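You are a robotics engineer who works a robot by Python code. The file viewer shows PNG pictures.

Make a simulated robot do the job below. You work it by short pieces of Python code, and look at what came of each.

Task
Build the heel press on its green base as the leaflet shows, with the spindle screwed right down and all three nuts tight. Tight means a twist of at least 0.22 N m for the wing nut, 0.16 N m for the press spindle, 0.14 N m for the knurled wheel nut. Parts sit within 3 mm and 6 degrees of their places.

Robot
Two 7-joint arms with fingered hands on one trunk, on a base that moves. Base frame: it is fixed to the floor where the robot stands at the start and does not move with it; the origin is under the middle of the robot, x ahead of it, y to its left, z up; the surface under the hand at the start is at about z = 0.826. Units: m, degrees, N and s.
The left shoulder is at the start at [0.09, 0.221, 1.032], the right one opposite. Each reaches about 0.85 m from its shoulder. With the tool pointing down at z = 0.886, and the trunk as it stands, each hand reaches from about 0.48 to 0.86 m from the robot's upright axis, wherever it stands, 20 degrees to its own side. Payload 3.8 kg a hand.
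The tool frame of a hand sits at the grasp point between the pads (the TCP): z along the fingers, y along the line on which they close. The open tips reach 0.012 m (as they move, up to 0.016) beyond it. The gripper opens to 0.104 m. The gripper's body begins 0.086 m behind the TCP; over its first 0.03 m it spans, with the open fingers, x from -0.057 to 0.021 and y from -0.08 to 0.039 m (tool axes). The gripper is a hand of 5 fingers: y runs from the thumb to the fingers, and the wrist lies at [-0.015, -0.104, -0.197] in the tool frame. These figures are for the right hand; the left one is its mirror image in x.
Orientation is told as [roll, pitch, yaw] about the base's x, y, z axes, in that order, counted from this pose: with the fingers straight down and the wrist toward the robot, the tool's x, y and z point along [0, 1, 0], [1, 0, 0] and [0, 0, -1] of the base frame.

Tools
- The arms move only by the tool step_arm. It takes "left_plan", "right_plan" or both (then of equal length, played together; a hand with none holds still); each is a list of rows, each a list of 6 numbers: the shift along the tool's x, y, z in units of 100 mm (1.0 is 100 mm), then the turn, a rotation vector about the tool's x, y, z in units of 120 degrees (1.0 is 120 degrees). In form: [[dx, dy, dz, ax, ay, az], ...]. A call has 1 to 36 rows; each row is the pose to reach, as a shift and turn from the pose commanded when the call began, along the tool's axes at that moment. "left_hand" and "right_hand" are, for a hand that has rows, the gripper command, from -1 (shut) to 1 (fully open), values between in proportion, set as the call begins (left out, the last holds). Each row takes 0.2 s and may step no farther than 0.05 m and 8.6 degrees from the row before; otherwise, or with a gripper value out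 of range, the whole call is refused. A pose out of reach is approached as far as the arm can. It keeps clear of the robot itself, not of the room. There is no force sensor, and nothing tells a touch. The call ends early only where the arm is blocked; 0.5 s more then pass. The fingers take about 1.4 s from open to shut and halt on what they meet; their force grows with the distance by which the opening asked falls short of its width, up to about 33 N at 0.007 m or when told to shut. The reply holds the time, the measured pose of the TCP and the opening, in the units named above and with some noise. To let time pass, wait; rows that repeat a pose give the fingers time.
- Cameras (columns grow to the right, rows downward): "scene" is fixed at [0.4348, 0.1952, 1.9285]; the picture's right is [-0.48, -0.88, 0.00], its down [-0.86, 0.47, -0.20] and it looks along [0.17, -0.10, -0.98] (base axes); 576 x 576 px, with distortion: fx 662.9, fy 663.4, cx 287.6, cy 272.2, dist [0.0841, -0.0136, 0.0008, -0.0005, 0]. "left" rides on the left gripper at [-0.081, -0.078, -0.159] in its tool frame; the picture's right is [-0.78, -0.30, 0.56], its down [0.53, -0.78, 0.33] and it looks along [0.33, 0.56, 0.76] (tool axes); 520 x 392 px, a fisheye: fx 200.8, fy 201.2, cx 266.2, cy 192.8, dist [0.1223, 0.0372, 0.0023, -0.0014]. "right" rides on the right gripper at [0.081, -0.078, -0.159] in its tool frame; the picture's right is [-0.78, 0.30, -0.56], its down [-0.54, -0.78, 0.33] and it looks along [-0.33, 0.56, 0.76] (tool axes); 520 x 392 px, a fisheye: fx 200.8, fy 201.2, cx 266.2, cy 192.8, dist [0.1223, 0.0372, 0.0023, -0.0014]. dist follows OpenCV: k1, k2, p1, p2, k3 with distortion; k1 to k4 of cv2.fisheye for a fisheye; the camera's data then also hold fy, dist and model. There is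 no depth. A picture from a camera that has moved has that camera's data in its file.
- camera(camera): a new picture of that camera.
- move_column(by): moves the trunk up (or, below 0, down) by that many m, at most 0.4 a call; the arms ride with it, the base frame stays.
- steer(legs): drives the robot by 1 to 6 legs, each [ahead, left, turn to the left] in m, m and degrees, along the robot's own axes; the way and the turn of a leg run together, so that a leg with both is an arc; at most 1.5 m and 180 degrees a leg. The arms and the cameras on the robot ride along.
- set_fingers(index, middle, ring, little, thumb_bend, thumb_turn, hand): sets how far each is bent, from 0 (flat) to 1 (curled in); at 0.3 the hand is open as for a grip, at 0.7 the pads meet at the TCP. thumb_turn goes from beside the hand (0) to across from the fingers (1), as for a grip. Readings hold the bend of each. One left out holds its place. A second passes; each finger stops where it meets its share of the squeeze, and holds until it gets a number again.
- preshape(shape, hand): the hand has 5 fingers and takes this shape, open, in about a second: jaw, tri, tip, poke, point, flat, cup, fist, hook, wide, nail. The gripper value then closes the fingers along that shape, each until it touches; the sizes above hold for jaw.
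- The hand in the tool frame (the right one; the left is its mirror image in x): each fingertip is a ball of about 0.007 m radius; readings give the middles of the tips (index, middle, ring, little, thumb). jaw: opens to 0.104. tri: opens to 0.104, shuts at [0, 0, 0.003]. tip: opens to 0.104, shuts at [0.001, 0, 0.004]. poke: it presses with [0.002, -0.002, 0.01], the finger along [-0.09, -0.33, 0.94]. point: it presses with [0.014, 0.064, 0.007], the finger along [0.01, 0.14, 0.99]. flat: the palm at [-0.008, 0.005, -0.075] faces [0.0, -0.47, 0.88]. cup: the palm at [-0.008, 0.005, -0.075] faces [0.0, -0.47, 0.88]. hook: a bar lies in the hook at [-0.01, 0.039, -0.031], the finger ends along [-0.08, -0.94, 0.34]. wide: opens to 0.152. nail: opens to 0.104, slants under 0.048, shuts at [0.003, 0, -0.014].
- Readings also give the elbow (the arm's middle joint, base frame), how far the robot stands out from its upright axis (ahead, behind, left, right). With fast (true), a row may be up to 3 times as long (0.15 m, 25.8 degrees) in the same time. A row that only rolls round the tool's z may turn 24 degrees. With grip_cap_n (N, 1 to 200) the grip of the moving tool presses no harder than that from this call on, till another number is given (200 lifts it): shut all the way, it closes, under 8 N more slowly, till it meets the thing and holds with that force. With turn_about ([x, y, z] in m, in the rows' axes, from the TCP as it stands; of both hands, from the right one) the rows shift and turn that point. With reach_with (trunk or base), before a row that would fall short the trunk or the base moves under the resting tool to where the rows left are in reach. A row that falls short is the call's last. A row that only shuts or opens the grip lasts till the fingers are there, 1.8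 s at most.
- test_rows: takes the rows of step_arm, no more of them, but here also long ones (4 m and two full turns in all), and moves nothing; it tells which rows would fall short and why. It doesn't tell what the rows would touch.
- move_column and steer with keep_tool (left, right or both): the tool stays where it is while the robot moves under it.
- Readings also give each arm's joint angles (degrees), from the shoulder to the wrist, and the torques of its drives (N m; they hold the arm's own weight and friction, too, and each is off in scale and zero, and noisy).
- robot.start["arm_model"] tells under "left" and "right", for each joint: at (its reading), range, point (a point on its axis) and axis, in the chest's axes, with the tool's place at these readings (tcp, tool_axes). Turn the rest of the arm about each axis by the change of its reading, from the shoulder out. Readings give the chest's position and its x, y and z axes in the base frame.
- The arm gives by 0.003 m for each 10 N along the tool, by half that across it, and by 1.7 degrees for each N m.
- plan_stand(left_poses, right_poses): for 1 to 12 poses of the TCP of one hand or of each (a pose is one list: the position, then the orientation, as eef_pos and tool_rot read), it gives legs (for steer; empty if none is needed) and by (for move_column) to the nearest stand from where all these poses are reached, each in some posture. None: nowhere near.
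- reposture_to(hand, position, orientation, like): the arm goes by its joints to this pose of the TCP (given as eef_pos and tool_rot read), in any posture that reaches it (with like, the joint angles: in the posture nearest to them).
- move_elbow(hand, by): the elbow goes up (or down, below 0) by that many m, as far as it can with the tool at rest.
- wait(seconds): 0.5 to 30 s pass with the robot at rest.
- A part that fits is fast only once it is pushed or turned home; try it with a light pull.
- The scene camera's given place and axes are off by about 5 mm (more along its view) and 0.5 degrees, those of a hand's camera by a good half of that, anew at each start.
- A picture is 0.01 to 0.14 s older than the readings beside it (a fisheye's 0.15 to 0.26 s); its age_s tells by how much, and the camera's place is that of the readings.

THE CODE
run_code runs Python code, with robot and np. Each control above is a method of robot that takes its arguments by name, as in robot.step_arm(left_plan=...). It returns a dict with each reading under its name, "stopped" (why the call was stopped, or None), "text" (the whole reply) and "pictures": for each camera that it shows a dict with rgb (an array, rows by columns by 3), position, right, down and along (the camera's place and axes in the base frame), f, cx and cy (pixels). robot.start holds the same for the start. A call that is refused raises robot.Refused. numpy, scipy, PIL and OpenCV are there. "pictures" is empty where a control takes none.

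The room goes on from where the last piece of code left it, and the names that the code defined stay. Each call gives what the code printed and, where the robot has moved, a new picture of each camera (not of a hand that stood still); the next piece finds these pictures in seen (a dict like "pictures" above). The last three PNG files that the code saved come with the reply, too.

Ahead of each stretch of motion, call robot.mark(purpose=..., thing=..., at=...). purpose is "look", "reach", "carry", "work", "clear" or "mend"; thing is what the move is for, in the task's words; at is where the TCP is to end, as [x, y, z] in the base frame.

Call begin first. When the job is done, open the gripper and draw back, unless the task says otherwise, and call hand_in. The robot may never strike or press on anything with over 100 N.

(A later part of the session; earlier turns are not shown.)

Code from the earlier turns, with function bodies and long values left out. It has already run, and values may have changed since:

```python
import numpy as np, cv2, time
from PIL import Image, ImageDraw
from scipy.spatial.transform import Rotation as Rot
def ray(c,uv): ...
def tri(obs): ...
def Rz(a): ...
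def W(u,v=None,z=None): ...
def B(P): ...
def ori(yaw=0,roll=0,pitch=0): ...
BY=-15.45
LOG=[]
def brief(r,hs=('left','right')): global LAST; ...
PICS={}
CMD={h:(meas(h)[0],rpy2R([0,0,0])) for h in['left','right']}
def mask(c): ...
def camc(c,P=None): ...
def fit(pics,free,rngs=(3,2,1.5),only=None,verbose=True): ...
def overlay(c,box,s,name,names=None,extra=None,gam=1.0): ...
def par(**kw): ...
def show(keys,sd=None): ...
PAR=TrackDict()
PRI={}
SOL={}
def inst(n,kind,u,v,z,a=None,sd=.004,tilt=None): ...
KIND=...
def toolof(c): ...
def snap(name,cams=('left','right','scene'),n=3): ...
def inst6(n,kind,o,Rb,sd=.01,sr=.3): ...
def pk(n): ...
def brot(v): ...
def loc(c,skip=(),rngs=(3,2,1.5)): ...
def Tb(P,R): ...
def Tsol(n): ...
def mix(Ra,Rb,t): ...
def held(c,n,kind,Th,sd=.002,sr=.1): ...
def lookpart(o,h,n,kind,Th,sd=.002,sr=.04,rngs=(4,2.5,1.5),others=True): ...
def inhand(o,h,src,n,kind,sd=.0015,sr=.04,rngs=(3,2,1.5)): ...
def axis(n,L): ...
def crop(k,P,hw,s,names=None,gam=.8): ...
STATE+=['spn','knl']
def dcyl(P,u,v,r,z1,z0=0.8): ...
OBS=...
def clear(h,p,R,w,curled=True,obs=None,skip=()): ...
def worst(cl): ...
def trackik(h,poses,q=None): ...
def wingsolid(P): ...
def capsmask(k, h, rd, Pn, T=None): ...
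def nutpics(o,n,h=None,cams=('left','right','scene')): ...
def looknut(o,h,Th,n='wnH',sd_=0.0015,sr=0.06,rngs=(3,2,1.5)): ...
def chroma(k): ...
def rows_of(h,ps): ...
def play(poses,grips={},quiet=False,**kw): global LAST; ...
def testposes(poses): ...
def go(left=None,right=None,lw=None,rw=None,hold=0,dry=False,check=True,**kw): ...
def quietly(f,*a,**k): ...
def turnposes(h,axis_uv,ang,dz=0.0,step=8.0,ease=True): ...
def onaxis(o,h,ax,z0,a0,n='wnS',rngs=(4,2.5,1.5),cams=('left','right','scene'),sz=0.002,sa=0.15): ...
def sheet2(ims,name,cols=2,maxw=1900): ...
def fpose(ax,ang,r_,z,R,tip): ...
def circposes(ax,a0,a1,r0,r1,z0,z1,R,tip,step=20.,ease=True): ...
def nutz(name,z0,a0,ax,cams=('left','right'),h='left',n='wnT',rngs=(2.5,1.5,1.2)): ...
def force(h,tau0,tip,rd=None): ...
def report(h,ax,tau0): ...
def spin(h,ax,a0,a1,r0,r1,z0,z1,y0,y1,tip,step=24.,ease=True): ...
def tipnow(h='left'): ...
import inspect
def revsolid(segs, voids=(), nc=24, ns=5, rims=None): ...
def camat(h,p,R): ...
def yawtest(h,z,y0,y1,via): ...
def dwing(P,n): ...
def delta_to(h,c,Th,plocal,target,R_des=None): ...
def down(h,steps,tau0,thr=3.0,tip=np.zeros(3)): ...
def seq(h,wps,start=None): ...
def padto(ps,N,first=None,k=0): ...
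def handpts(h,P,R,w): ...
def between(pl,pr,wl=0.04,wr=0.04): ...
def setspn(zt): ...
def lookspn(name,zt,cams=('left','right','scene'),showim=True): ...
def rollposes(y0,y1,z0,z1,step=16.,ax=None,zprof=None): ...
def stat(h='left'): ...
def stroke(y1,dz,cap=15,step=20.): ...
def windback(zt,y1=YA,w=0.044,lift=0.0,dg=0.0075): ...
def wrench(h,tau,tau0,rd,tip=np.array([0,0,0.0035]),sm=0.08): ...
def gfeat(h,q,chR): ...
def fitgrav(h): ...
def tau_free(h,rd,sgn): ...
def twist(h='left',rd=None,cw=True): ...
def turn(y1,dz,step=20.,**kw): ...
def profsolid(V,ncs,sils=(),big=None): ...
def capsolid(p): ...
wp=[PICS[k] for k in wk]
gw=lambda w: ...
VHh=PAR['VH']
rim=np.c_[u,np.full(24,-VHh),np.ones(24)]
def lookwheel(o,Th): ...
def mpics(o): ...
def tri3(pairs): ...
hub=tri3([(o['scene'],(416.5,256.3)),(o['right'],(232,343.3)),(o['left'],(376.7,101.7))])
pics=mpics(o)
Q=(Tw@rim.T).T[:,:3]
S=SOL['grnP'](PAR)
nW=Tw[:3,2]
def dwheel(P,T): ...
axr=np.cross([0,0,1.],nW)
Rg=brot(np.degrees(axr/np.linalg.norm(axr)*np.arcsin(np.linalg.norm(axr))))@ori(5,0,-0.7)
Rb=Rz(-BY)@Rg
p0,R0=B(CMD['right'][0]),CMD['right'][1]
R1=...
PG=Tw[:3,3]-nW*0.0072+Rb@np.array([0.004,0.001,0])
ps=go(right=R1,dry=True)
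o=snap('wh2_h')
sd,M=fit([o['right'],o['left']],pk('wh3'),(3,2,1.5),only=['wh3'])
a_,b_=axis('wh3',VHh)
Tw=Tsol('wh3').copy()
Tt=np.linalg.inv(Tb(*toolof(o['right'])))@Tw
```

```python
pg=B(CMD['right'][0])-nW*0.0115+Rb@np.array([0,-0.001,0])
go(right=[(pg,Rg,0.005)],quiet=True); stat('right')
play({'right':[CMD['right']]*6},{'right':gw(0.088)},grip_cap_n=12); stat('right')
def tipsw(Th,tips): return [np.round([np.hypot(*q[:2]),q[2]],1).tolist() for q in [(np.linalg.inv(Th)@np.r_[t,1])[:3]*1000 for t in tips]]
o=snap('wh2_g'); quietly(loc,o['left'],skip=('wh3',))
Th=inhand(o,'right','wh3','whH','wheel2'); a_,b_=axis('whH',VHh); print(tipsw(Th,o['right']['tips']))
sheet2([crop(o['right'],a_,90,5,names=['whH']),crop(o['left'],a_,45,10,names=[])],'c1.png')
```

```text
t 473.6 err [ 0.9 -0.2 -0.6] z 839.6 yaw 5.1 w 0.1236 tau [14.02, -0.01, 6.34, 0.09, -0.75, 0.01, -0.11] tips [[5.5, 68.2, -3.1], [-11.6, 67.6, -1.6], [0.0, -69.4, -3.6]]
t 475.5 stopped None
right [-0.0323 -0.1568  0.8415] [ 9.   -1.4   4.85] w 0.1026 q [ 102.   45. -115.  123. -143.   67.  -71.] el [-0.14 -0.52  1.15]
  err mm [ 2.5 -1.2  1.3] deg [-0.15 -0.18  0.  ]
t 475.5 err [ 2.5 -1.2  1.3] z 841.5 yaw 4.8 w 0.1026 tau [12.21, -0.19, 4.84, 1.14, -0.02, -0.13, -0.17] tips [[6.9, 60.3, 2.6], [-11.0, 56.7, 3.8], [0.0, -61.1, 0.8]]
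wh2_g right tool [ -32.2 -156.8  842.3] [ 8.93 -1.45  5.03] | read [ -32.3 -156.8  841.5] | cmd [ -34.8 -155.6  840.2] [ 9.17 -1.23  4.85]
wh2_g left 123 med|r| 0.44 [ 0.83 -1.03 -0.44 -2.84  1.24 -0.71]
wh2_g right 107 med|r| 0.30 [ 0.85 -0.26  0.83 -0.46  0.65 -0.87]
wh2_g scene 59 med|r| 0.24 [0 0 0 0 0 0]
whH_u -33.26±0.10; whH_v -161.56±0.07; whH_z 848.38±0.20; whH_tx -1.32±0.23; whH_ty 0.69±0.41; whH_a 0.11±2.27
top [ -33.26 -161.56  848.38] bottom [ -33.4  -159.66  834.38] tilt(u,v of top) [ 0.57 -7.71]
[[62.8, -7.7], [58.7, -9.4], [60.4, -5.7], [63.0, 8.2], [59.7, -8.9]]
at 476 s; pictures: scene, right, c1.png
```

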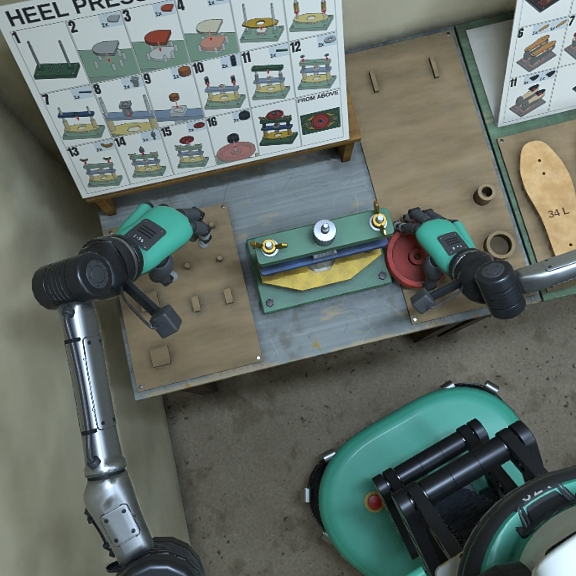

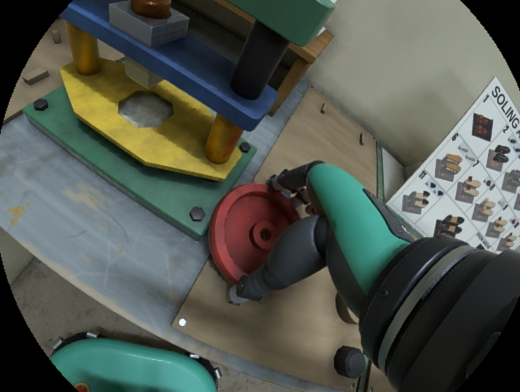

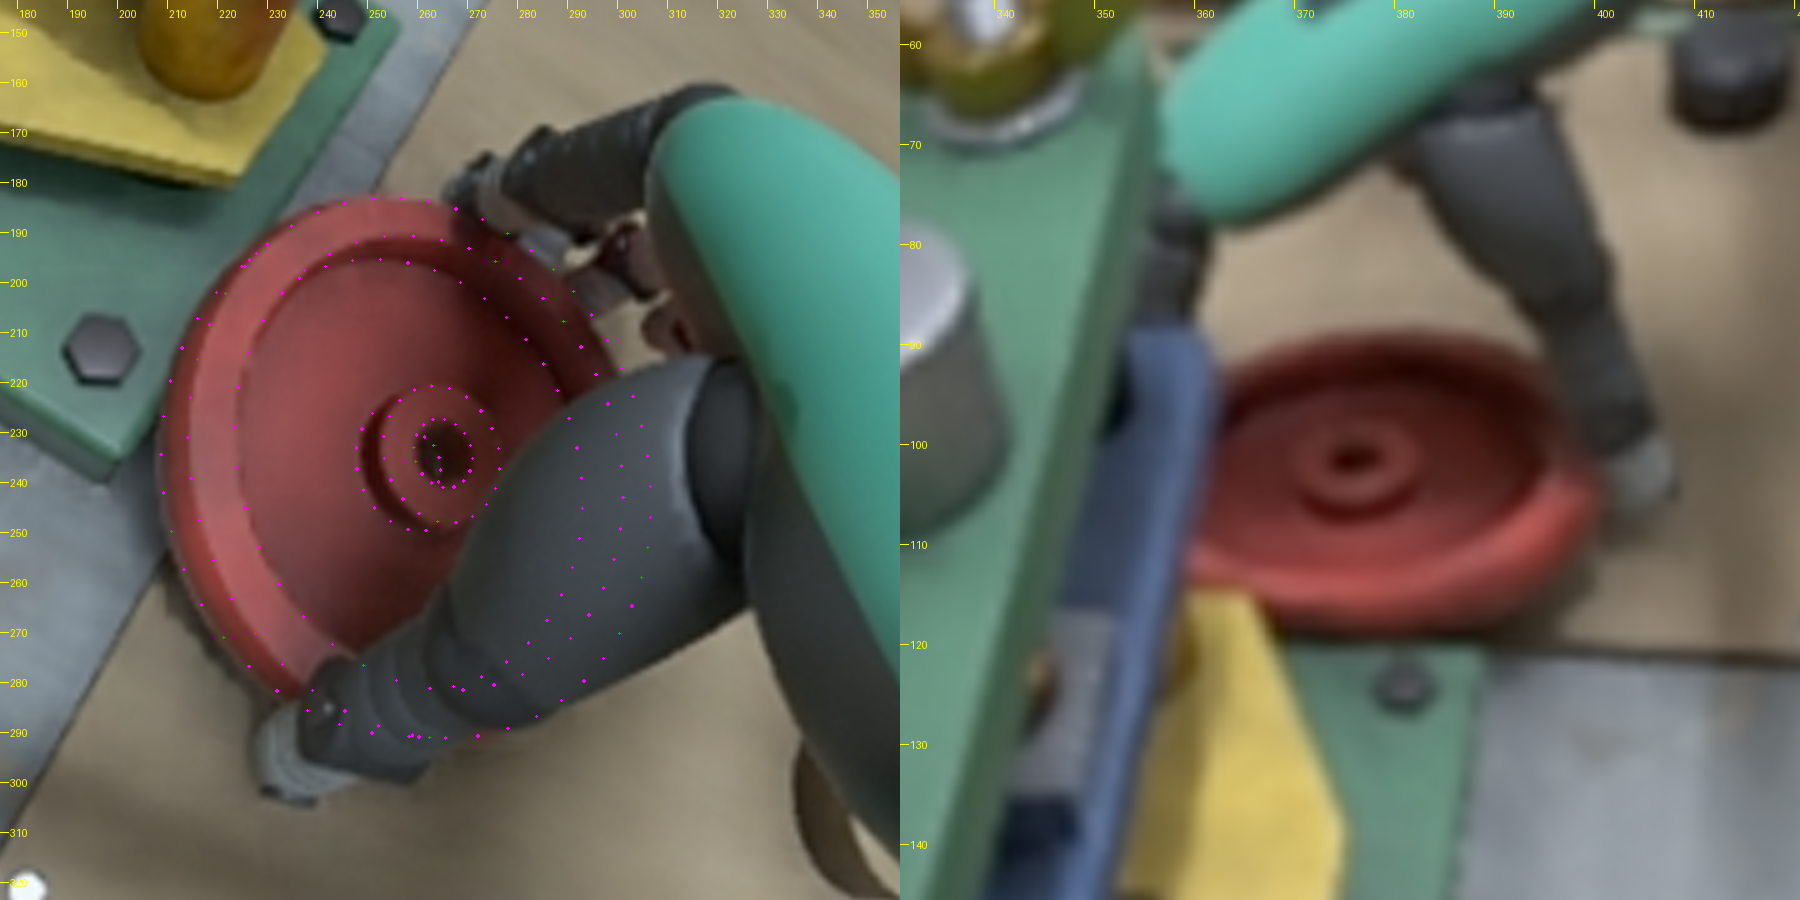

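```python
STATE[:]=[x for x in STATE if x!='wh3']
p0=B(CMD['right'][0]); Rg2=mix(Rg,ori(10,0,-0.7),0.6)
go(right=[(p0+nW*0.008,Rg,0.004),(p0+[0,-0.012,0.022],Rg2,0.007)],hold=1,quiet=True); stat('right')
def wheelnow(name,Th,showim=True):
    o=snap(name); c=o['right']; held(c,'whH','wheel2',Th)
    for k in o.values(): k['sol']=[x for x in k['sol'] if x!='whH']+['whH']
    quietly(loc,o['right'],skip=('whH',)); quietly(loc,o['left'],skip=('whH',))
    o['scene']['mask']=mask(o['scene'])
    Th=quietly(lookpart,o,'right','whH','wheel2',Th,sd=0.003,sr=0.06,rngs=(4,2.5,1.5,1.2)); a_,b_=axis('whH',VHh)
    print('in tool',np.round(Th[:3,3]*1000,1),np.round(np.degrees(Th[:2,2]),1),'tips r,z',tipsw(Th,c['tips']),'w',LAST['right_width'])
    if showim: sheet2([crop(o['right'],a_,75,6,names=['whH']),crop(o['left'],a_,45,10,names=['whH']),crop(o['scene'],a_,56,8,names=['whH']),crop(o['left'],a_,45,10,names=[])],'c1.png')
    return o,Th,a_,b_
o,Th1,a_,b_=wheelnow('wh2_l',Th,False); im0=o['right']['rgb'].astype(float)
r=robot.wait(seconds=2.0); brief(r,['right']); stat('right')
o,Th2,a_,b_=wheelnow('wh2_l2',Th1)
d=np.abs(o['right']['rgb'].astype(float)-im0).mean(2)[150:330,170:350]
Image.fromarray(np.clip(d*10,0,255).astype(np.uint8)).resize((720,720)).save('c2.png')
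```

```text
t 477.1 err [ 0.8 -1.   0.3] z 862.5 yaw 7.9 w 0.0922 tau [14.41, 0.3, 6.61, -0.16, -0.65, 0.09, -0.1] tips [[4.4, 47.2, 6.7], [-11.8, 50.8, 4.2], [-1.2, -52.4, 2.7]]
top [ -35.43 -172.22  869.37] bottom [ -35.8  -172.06  855.25] tilt(u,v of top) [ 1.52 -0.68]
in tool [-3.  -2.  -7.2] [2.4 2.3] tips r,z [[50.4, -11.6], [53.9, -9.6], [59.0, -6.6], [66.5, 8.9], [50.0, -11.8]] w 0.0922
t 479.1 stopped None
right [-0.0342 -0.1686  0.8624] [ 3.4  -1.1   7.95] w 0.0892 q [ 106.   45. -115.  125. -137.   70.  -79.] el [-0.14 -0.52  1.17]
t 479.1 err [ 0.6 -0.9  0.2] z 862.4 yaw 7.9 w 0.0892 tau [14.24, 0.38, 6.55, -0.11, -0.7, 0.08, -0.09] tips [[5.7, 50.8, 5.5], [-11.4, 51.1, 2.3], [0.3, -52.1, 3.1]]
top [ -35.7  -172.38  868.89] bottom [ -35.98 -172.32  854.77] tilt(u,v of top) [ 1.17 -0.23]
in tool [-3.2 -2.3 -6.9] [2.9 1.9] tips r,z [[54.3, -10.1], [54.2, -7.8], [59.1, -6.8], [68.2, 9.1], [49.6, -11.5]] w 0.0892
at 479 s; pictures: scene, right, c1.png, c2.png
```

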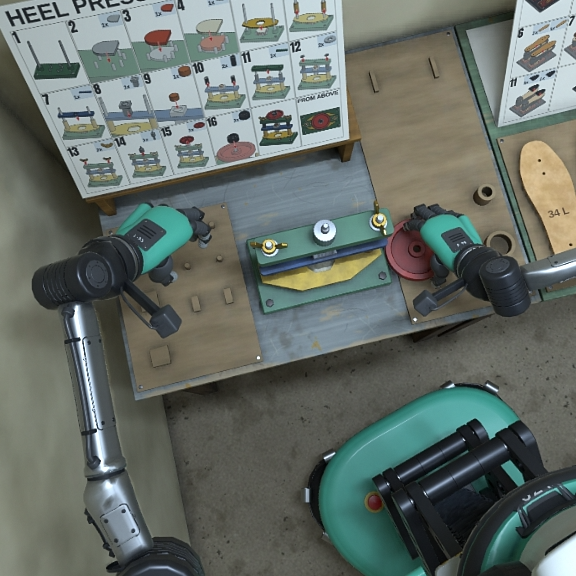

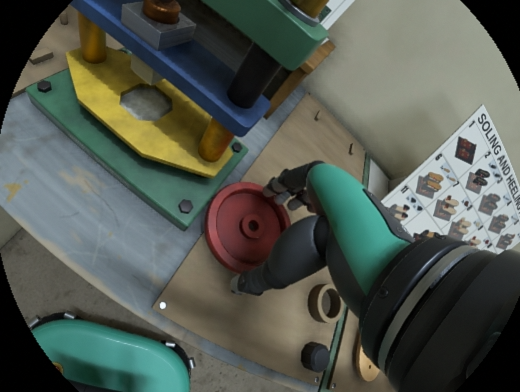

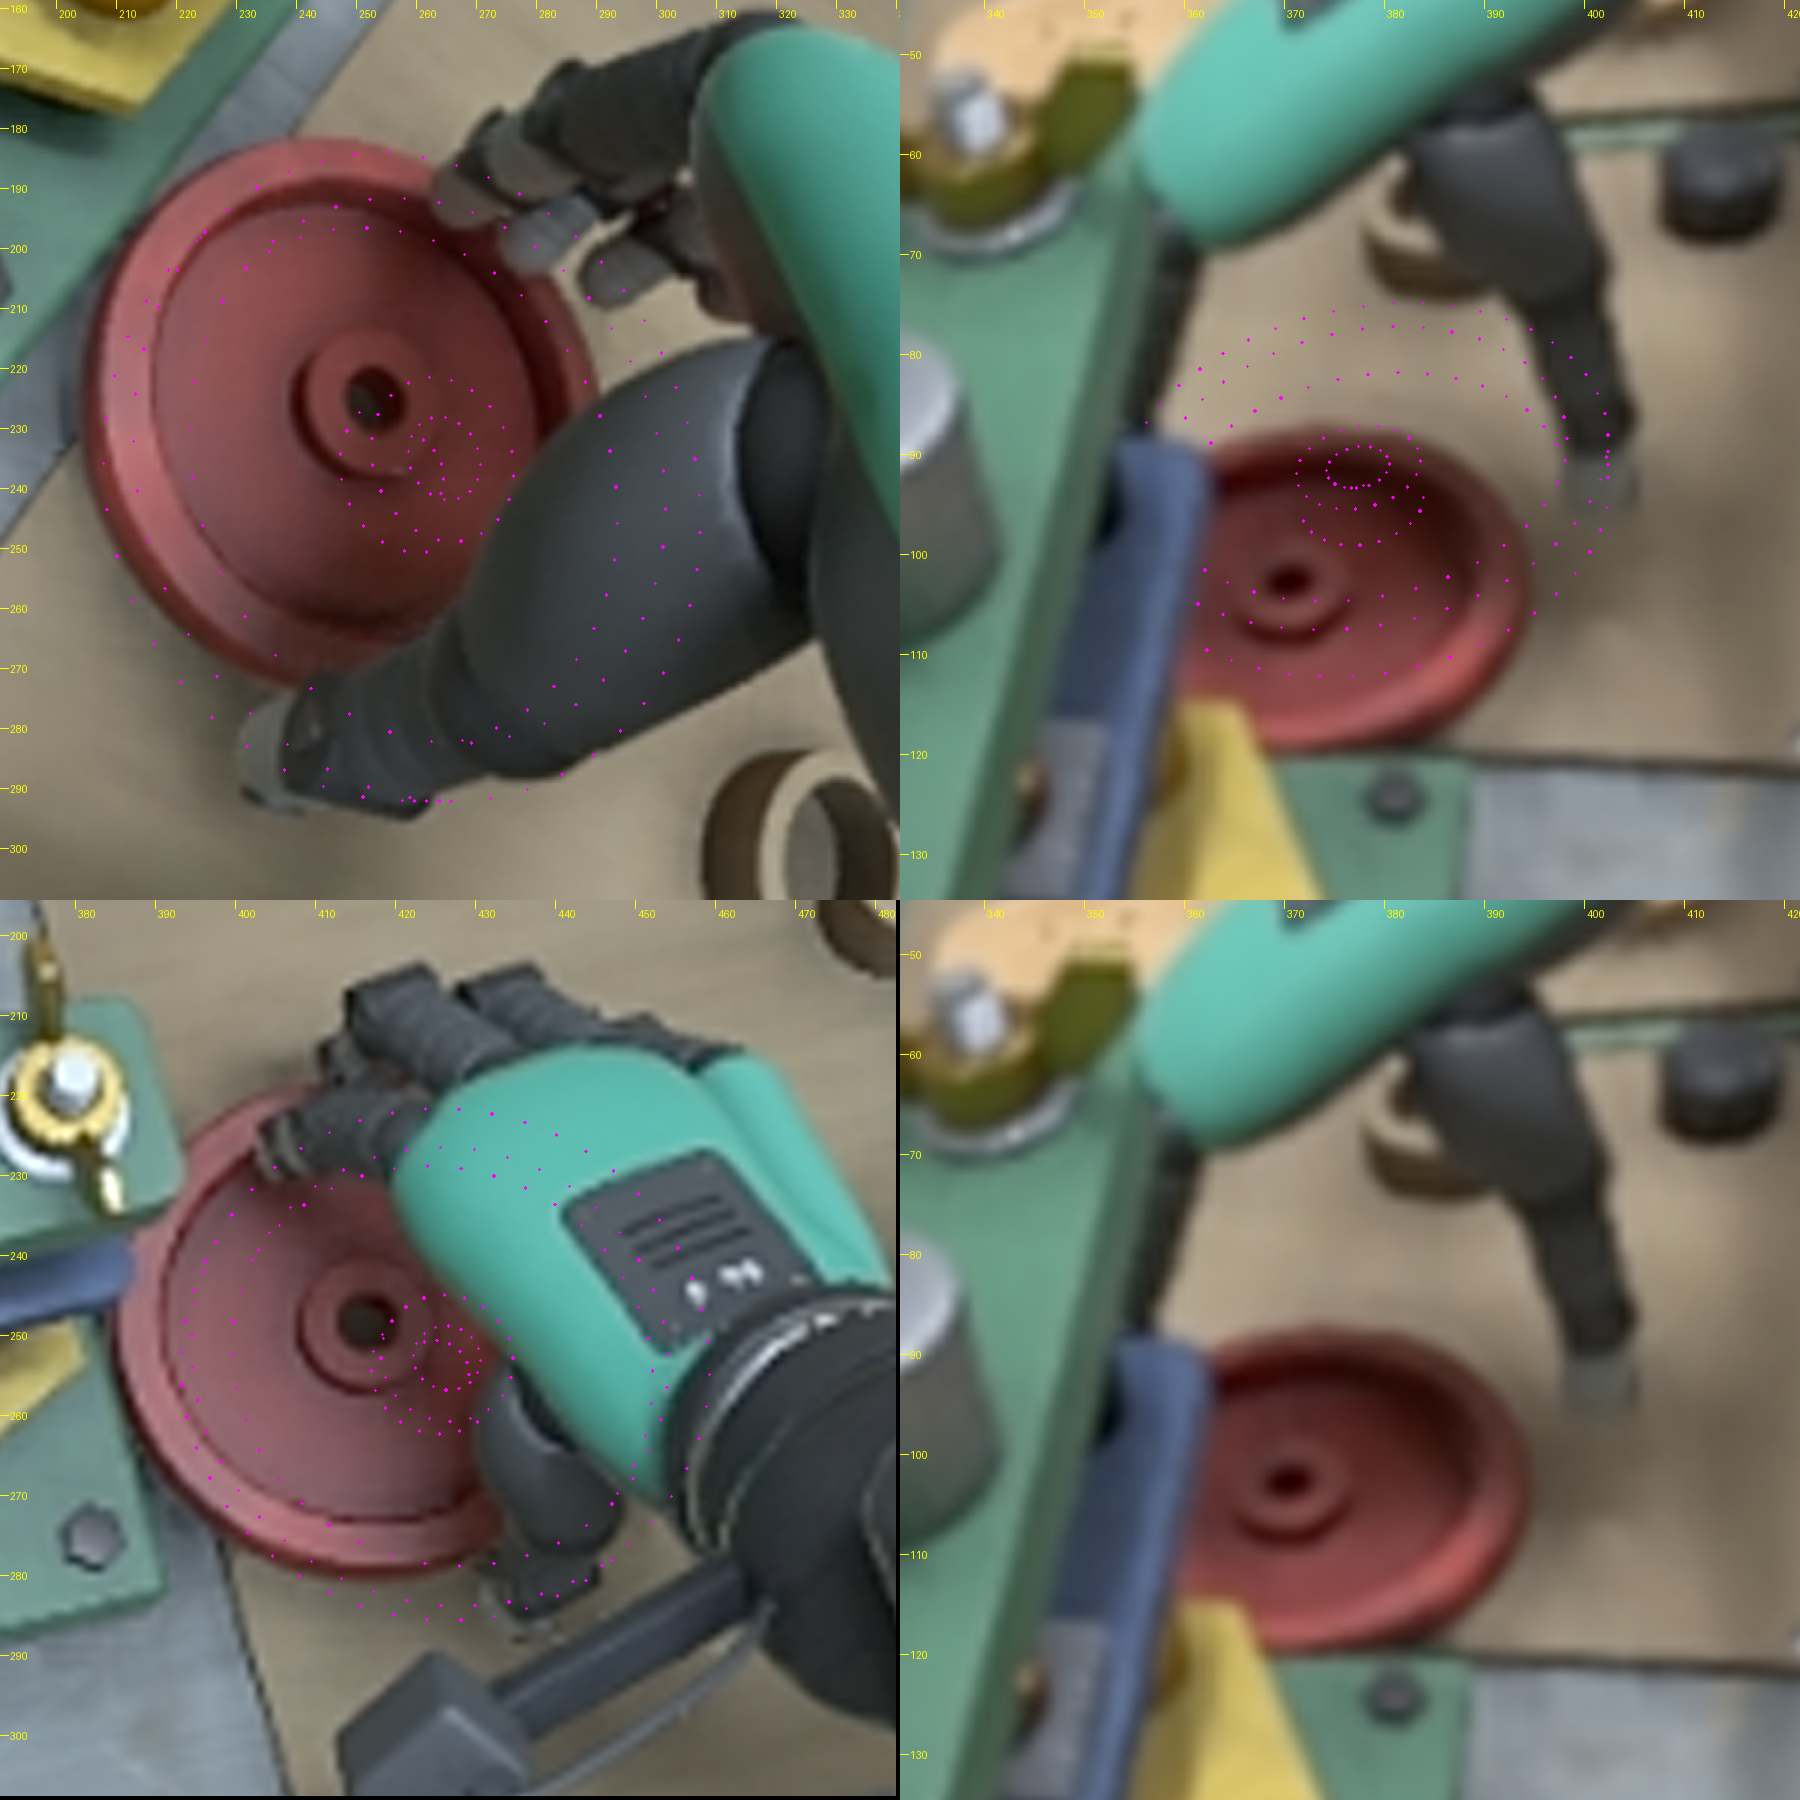

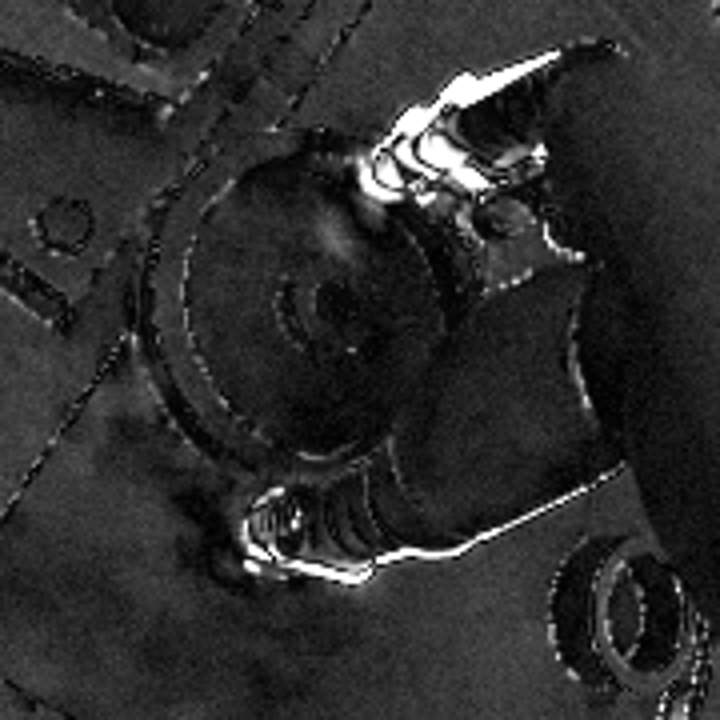

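```python
o=snap('wh_flat',n=4)
for k in o.values(): k['sol']=[x for x in k['sol'] if x not in('whH','wh3','wh2')]
quietly(loc,o['right']); quietly(loc,o['left'])
hub=tri3([(o['scene'],(416.2,248.5)),(o['right'],(252.7,225)),(o['left'],(370.3,102.7))]); print(hub)
inst('wh4','wheel2',hub[0],hub[1],0.8386,sd=0.002,tilt=0.02)
for k in o.values(): k['sol']=k['sol']+['wh4']
sd,M=fit(mpics(o),pk('wh4'),(3,2,1.5,1.2),only=['wh4']); show(pk('wh4'),sd)
for l in LOG:
    if 459<l.get('t',0)<480 and 'right_joint torques' in l:
        w_=wrench('right',l['right_joint torques'],tau_free('right',l,np.zeros(7)),l)[0]; print(l['t'],l['right_width'],l['right_joint torques'],np.round(w_,2))
c=PICS['grn_g','right']; c2=PICS['org_g','right']
sheet2([overlay(c,(95,250,255,392),6,None,[]),overlay(c2,(0,125,160,300),5,None,[]),overlay(o['right'],(198,175,298,275),9,None,[])],'c1.png')
```

```text
[-0.0194 -0.1653  0.8383]
wh_flat left 113 med|r| 0.29 [ 0.77 -0.84 -0.45 -2.23  1.55 -0.75]
wh_flat right 130 med|r| 0.20 [ 0.05  0.1  -0.61  0.59  1.7  -2.66]
wh_flat scene 74 med|r| 0.16 [0 0 0 0 0 0]
wh4_u -19.24±0.10; wh4_v -166.03±0.07; wh4_z 839.34±0.18; wh4_tx 0.01±0.23; wh4_ty -0.21±0.22
459.4 0.1218 [14.97, 0.66, 7.26, 0.0, -0.34, -0.5, -0.12] [-0.07 -0.18 -0.03  0.01 -0.   -0.05]
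460.1 0.1218 [14.78, 1.3, 7.4, 0.46, -0.47, -0.56, -0.05] [ 0.1  -0.26 -0.52 -0.01 -0.    0.02]
461.7 0.1009 [12.93, 0.52, 5.06, -0.01, -0.06, 0.06, -0.19] [-0.34 -1.48  3.94  0.02 -0.02 -0.05]
463.3 0.1005 [15.34, 0.34, 8.11, -0.2, -0.44, -0.7, -0.09] [ 0.12  0.45 -0.98  0.01 -0.   -0.04]
464.8 0.0998 [15.53, 0.56, 8.22, 0.06, -0.49, -0.66, -0.09] [ 0.02 -0.22 -1.8   0.   -0.01 -0.03]
469.4 0.0883 [16.95, 1.02, 7.14, -2.75, -0.48, -0.65, -0.1] [-0.46  0.92  1.82  0.01  0.03  0.04]
472.5 0.1236 [14.69, 0.93, 6.61, 0.36, -0.69, 0.09, -0.08] [-0.71 -0.32 -0.51 -0.01  0.02  0.09]
473.6 0.1236 [14.02, -0.01, 6.34, 0.09, -0.75, 0.01, -0.11] [ 0.33  1.    2.14 -0.02 -0.    0.04]
475.5 0.1026 [12.21, -0.19, 4.84, 1.14, -0.02, -0.13, -0.17] [-0.35 -1.77  4.41 -0.01  0.01  0.06]
477.1 0.0922 [14.41, 0.3, 6.61, -0.16, -0.65, 0.09, -0.1] [-0.21  0.2   0.75  0.    0.    0.02]
479.1 0.0892 [14.24, 0.38, 6.55, -0.11, -0.7, 0.08, -0.09] [-0.1   0.37  1.04 -0.01  0.01  0.02]
at 479 s; pictures: c1.png
```

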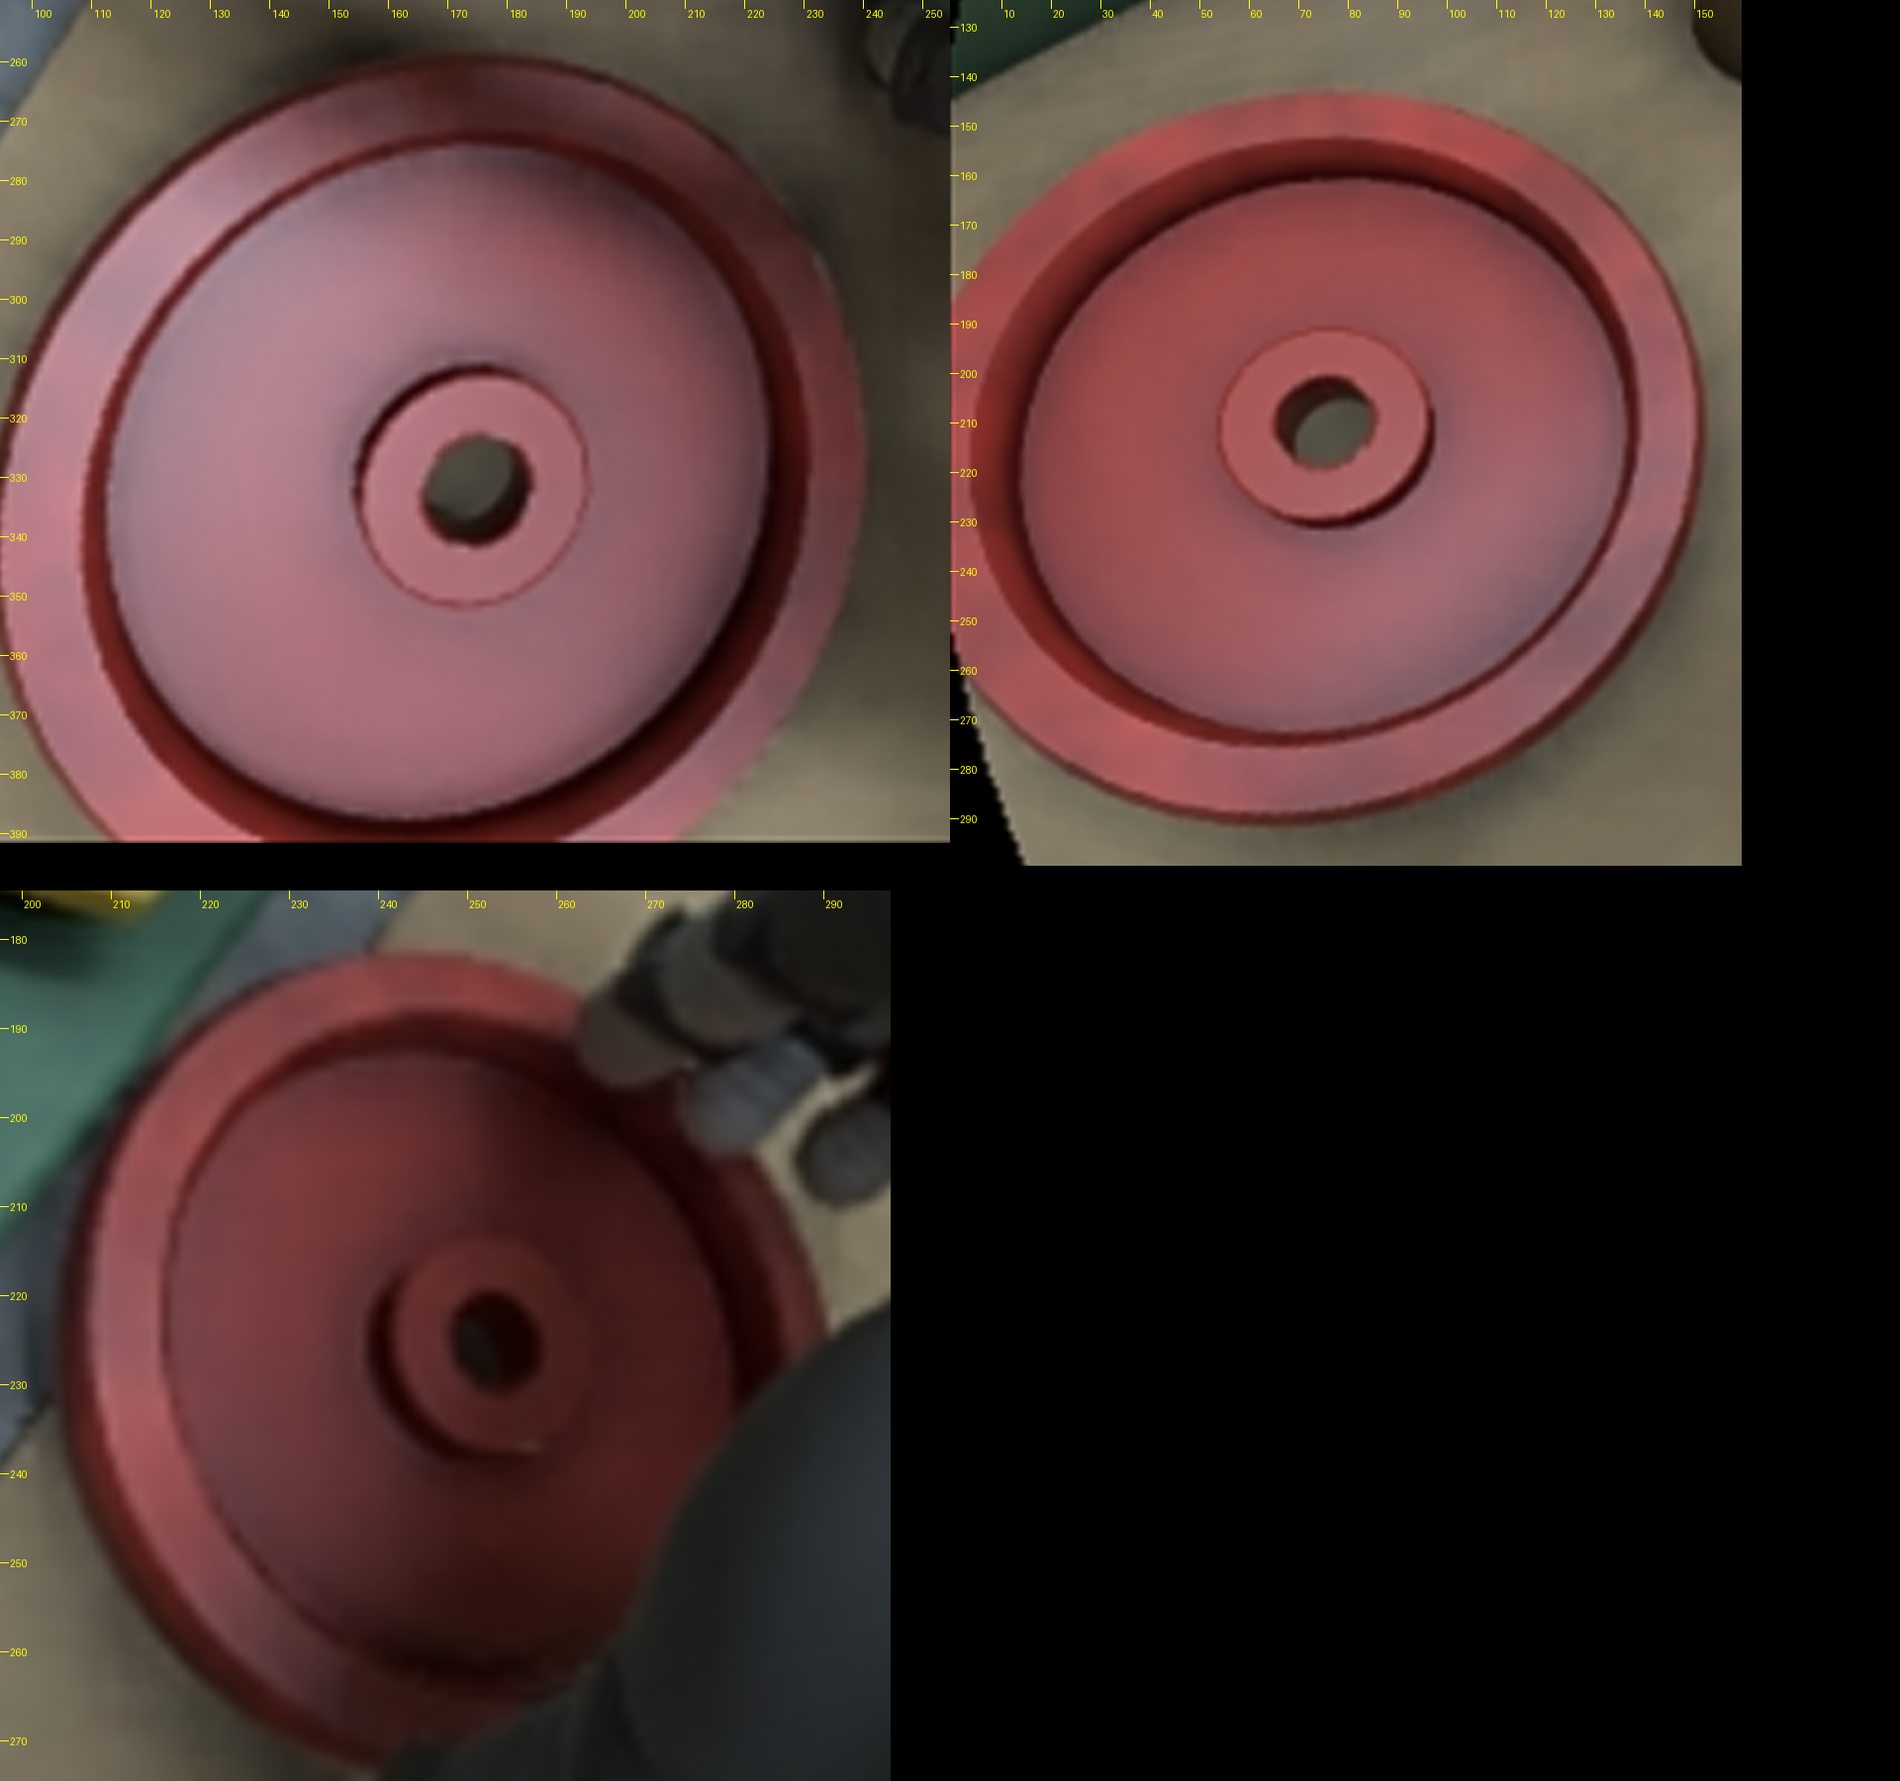

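```python
par(VRb=(0.0525,.002),VRt=(0.0518,.002),VI=(0.0438,.002),VIb=(0.042,.002),VD=(0.009,.003),VBb=(0.0134,.001),VB=(0.0133,.001),VT=(0.0027,.002),VO=(0.0067,.001),VH=(0.0141,.0005))
KIND['wheel3']=lambda p:profsolid([(p['VO'],-p['VH']),(p['VRb'],-p['VH']),(p['VRt'],0),(p['VI'],0),(p['VIb'],-p['VD']),(p['VBb'],-p['VD']),(p['VB'],-p['VT']),(p['VO'],-p['VT'])],[16,48,48,40,40,24,24,16],big=(p['VRb'],-p['VH'],0))
inst('wh2','wheel3',0.0241,-0.1955,0.8387,sd=.002); inst('wh4','wheel3',PAR['wh4_u'],PAR['wh4_v'],0.8387,sd=.002); PRI['wh4_z']=(0.8387,0.0005)
for k in('wh4_tx','wh4_ty'): PAR.pop(k,None)
wp2=wp+[PICS['wh_h','right'],o['right'],o['left']]
fr=pk('wh2')+pk('wh4')+['VRb','VRt','VI','VIb','VD','VBb','VB','VT','VO','VH']
sd,M=fit(wp2,fr,(1.5,1.2,1.0,1.0),only=['wh2','wh4']); show(fr,sd)
sheet2([overlay(PICS['wh_h','right'],(198,180,298,295),8,None,['wh2']),overlay(PICS['org_g','right'],(0,125,160,300),5,None,['wh2']),overlay(PICS['sp_g','right'],(110,125,225,230),8,None,['wh2']),overlay(o['left'],(350,82,400,125),18,None,['wh4'])],'c1.png')
```

```text
sp_g right 193 med|r| 0.16 [-0.73 -0.38 -1.04 -0.56 -0.63 -1.22]
org_g right 175 med|r| 0.16 [ 0.6   0.93 -0.62  0.33  0.22 -0.36]
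grn_g right 174 med|r| 0.21 [-1.52  0.06  0.66 -1.5  -0.75  1.  ]
sp_L5b right 196 med|r| 0.19 [ 2.31 -0.52 -0.92  0.05  0.42 -0.74]
sp_L5b left 141 med|r| 0.44 [ 0.73  1.2  -0.87  3.49 -0.65  4.89]
sp_top2 right 183 med|r| 0.15 [ 0.52 -0.24  0.24  1.63 -1.68  1.19]
sp_h right 187 med|r| 0.26 [ 0.27  0.67 -0.04 -1.04  0.57 -2.56]
org_h right 194 med|r| 0.17 [-0.67  1.12 -0.28 -1.06  0.91 -0.93]
sp_top2 left 70 med|r| 0.21 [-1.34  0.2  -0.17 -0.34  1.07 -0.11]
wh_h right 110 med|r| 0.18 [-1.25 -1.39 -0.52 -0.55  0.97 -1.67]
wh_flat right 135 med|r| 0.15 [ 0.05  0.1  -0.61  0.59  1.7  -2.66]
wh_flat left 114 med|r| 0.21 [ 0.77 -0.84 -0.45 -2.23  1.55 -0.75]
wh2_u 24.02±0.02; wh2_v -195.57±0.02; wh2_z 838.72±0.06; wh4_u -19.16±0.10; wh4_v -166.05±0.07; wh4_z 839.12±0.17; VRb 52.56±0.06; VRt 52.03±0.03; VI 43.84±0.02; VIb 41.86±0.04; VD 9.53±0.11; VBb 13.95±0.05; VB 13.42±0.03; VT 2.60±0.09; VO 6.69±0.03; VH 14.03±0.18
at 479 s; pictures: c1.png
```

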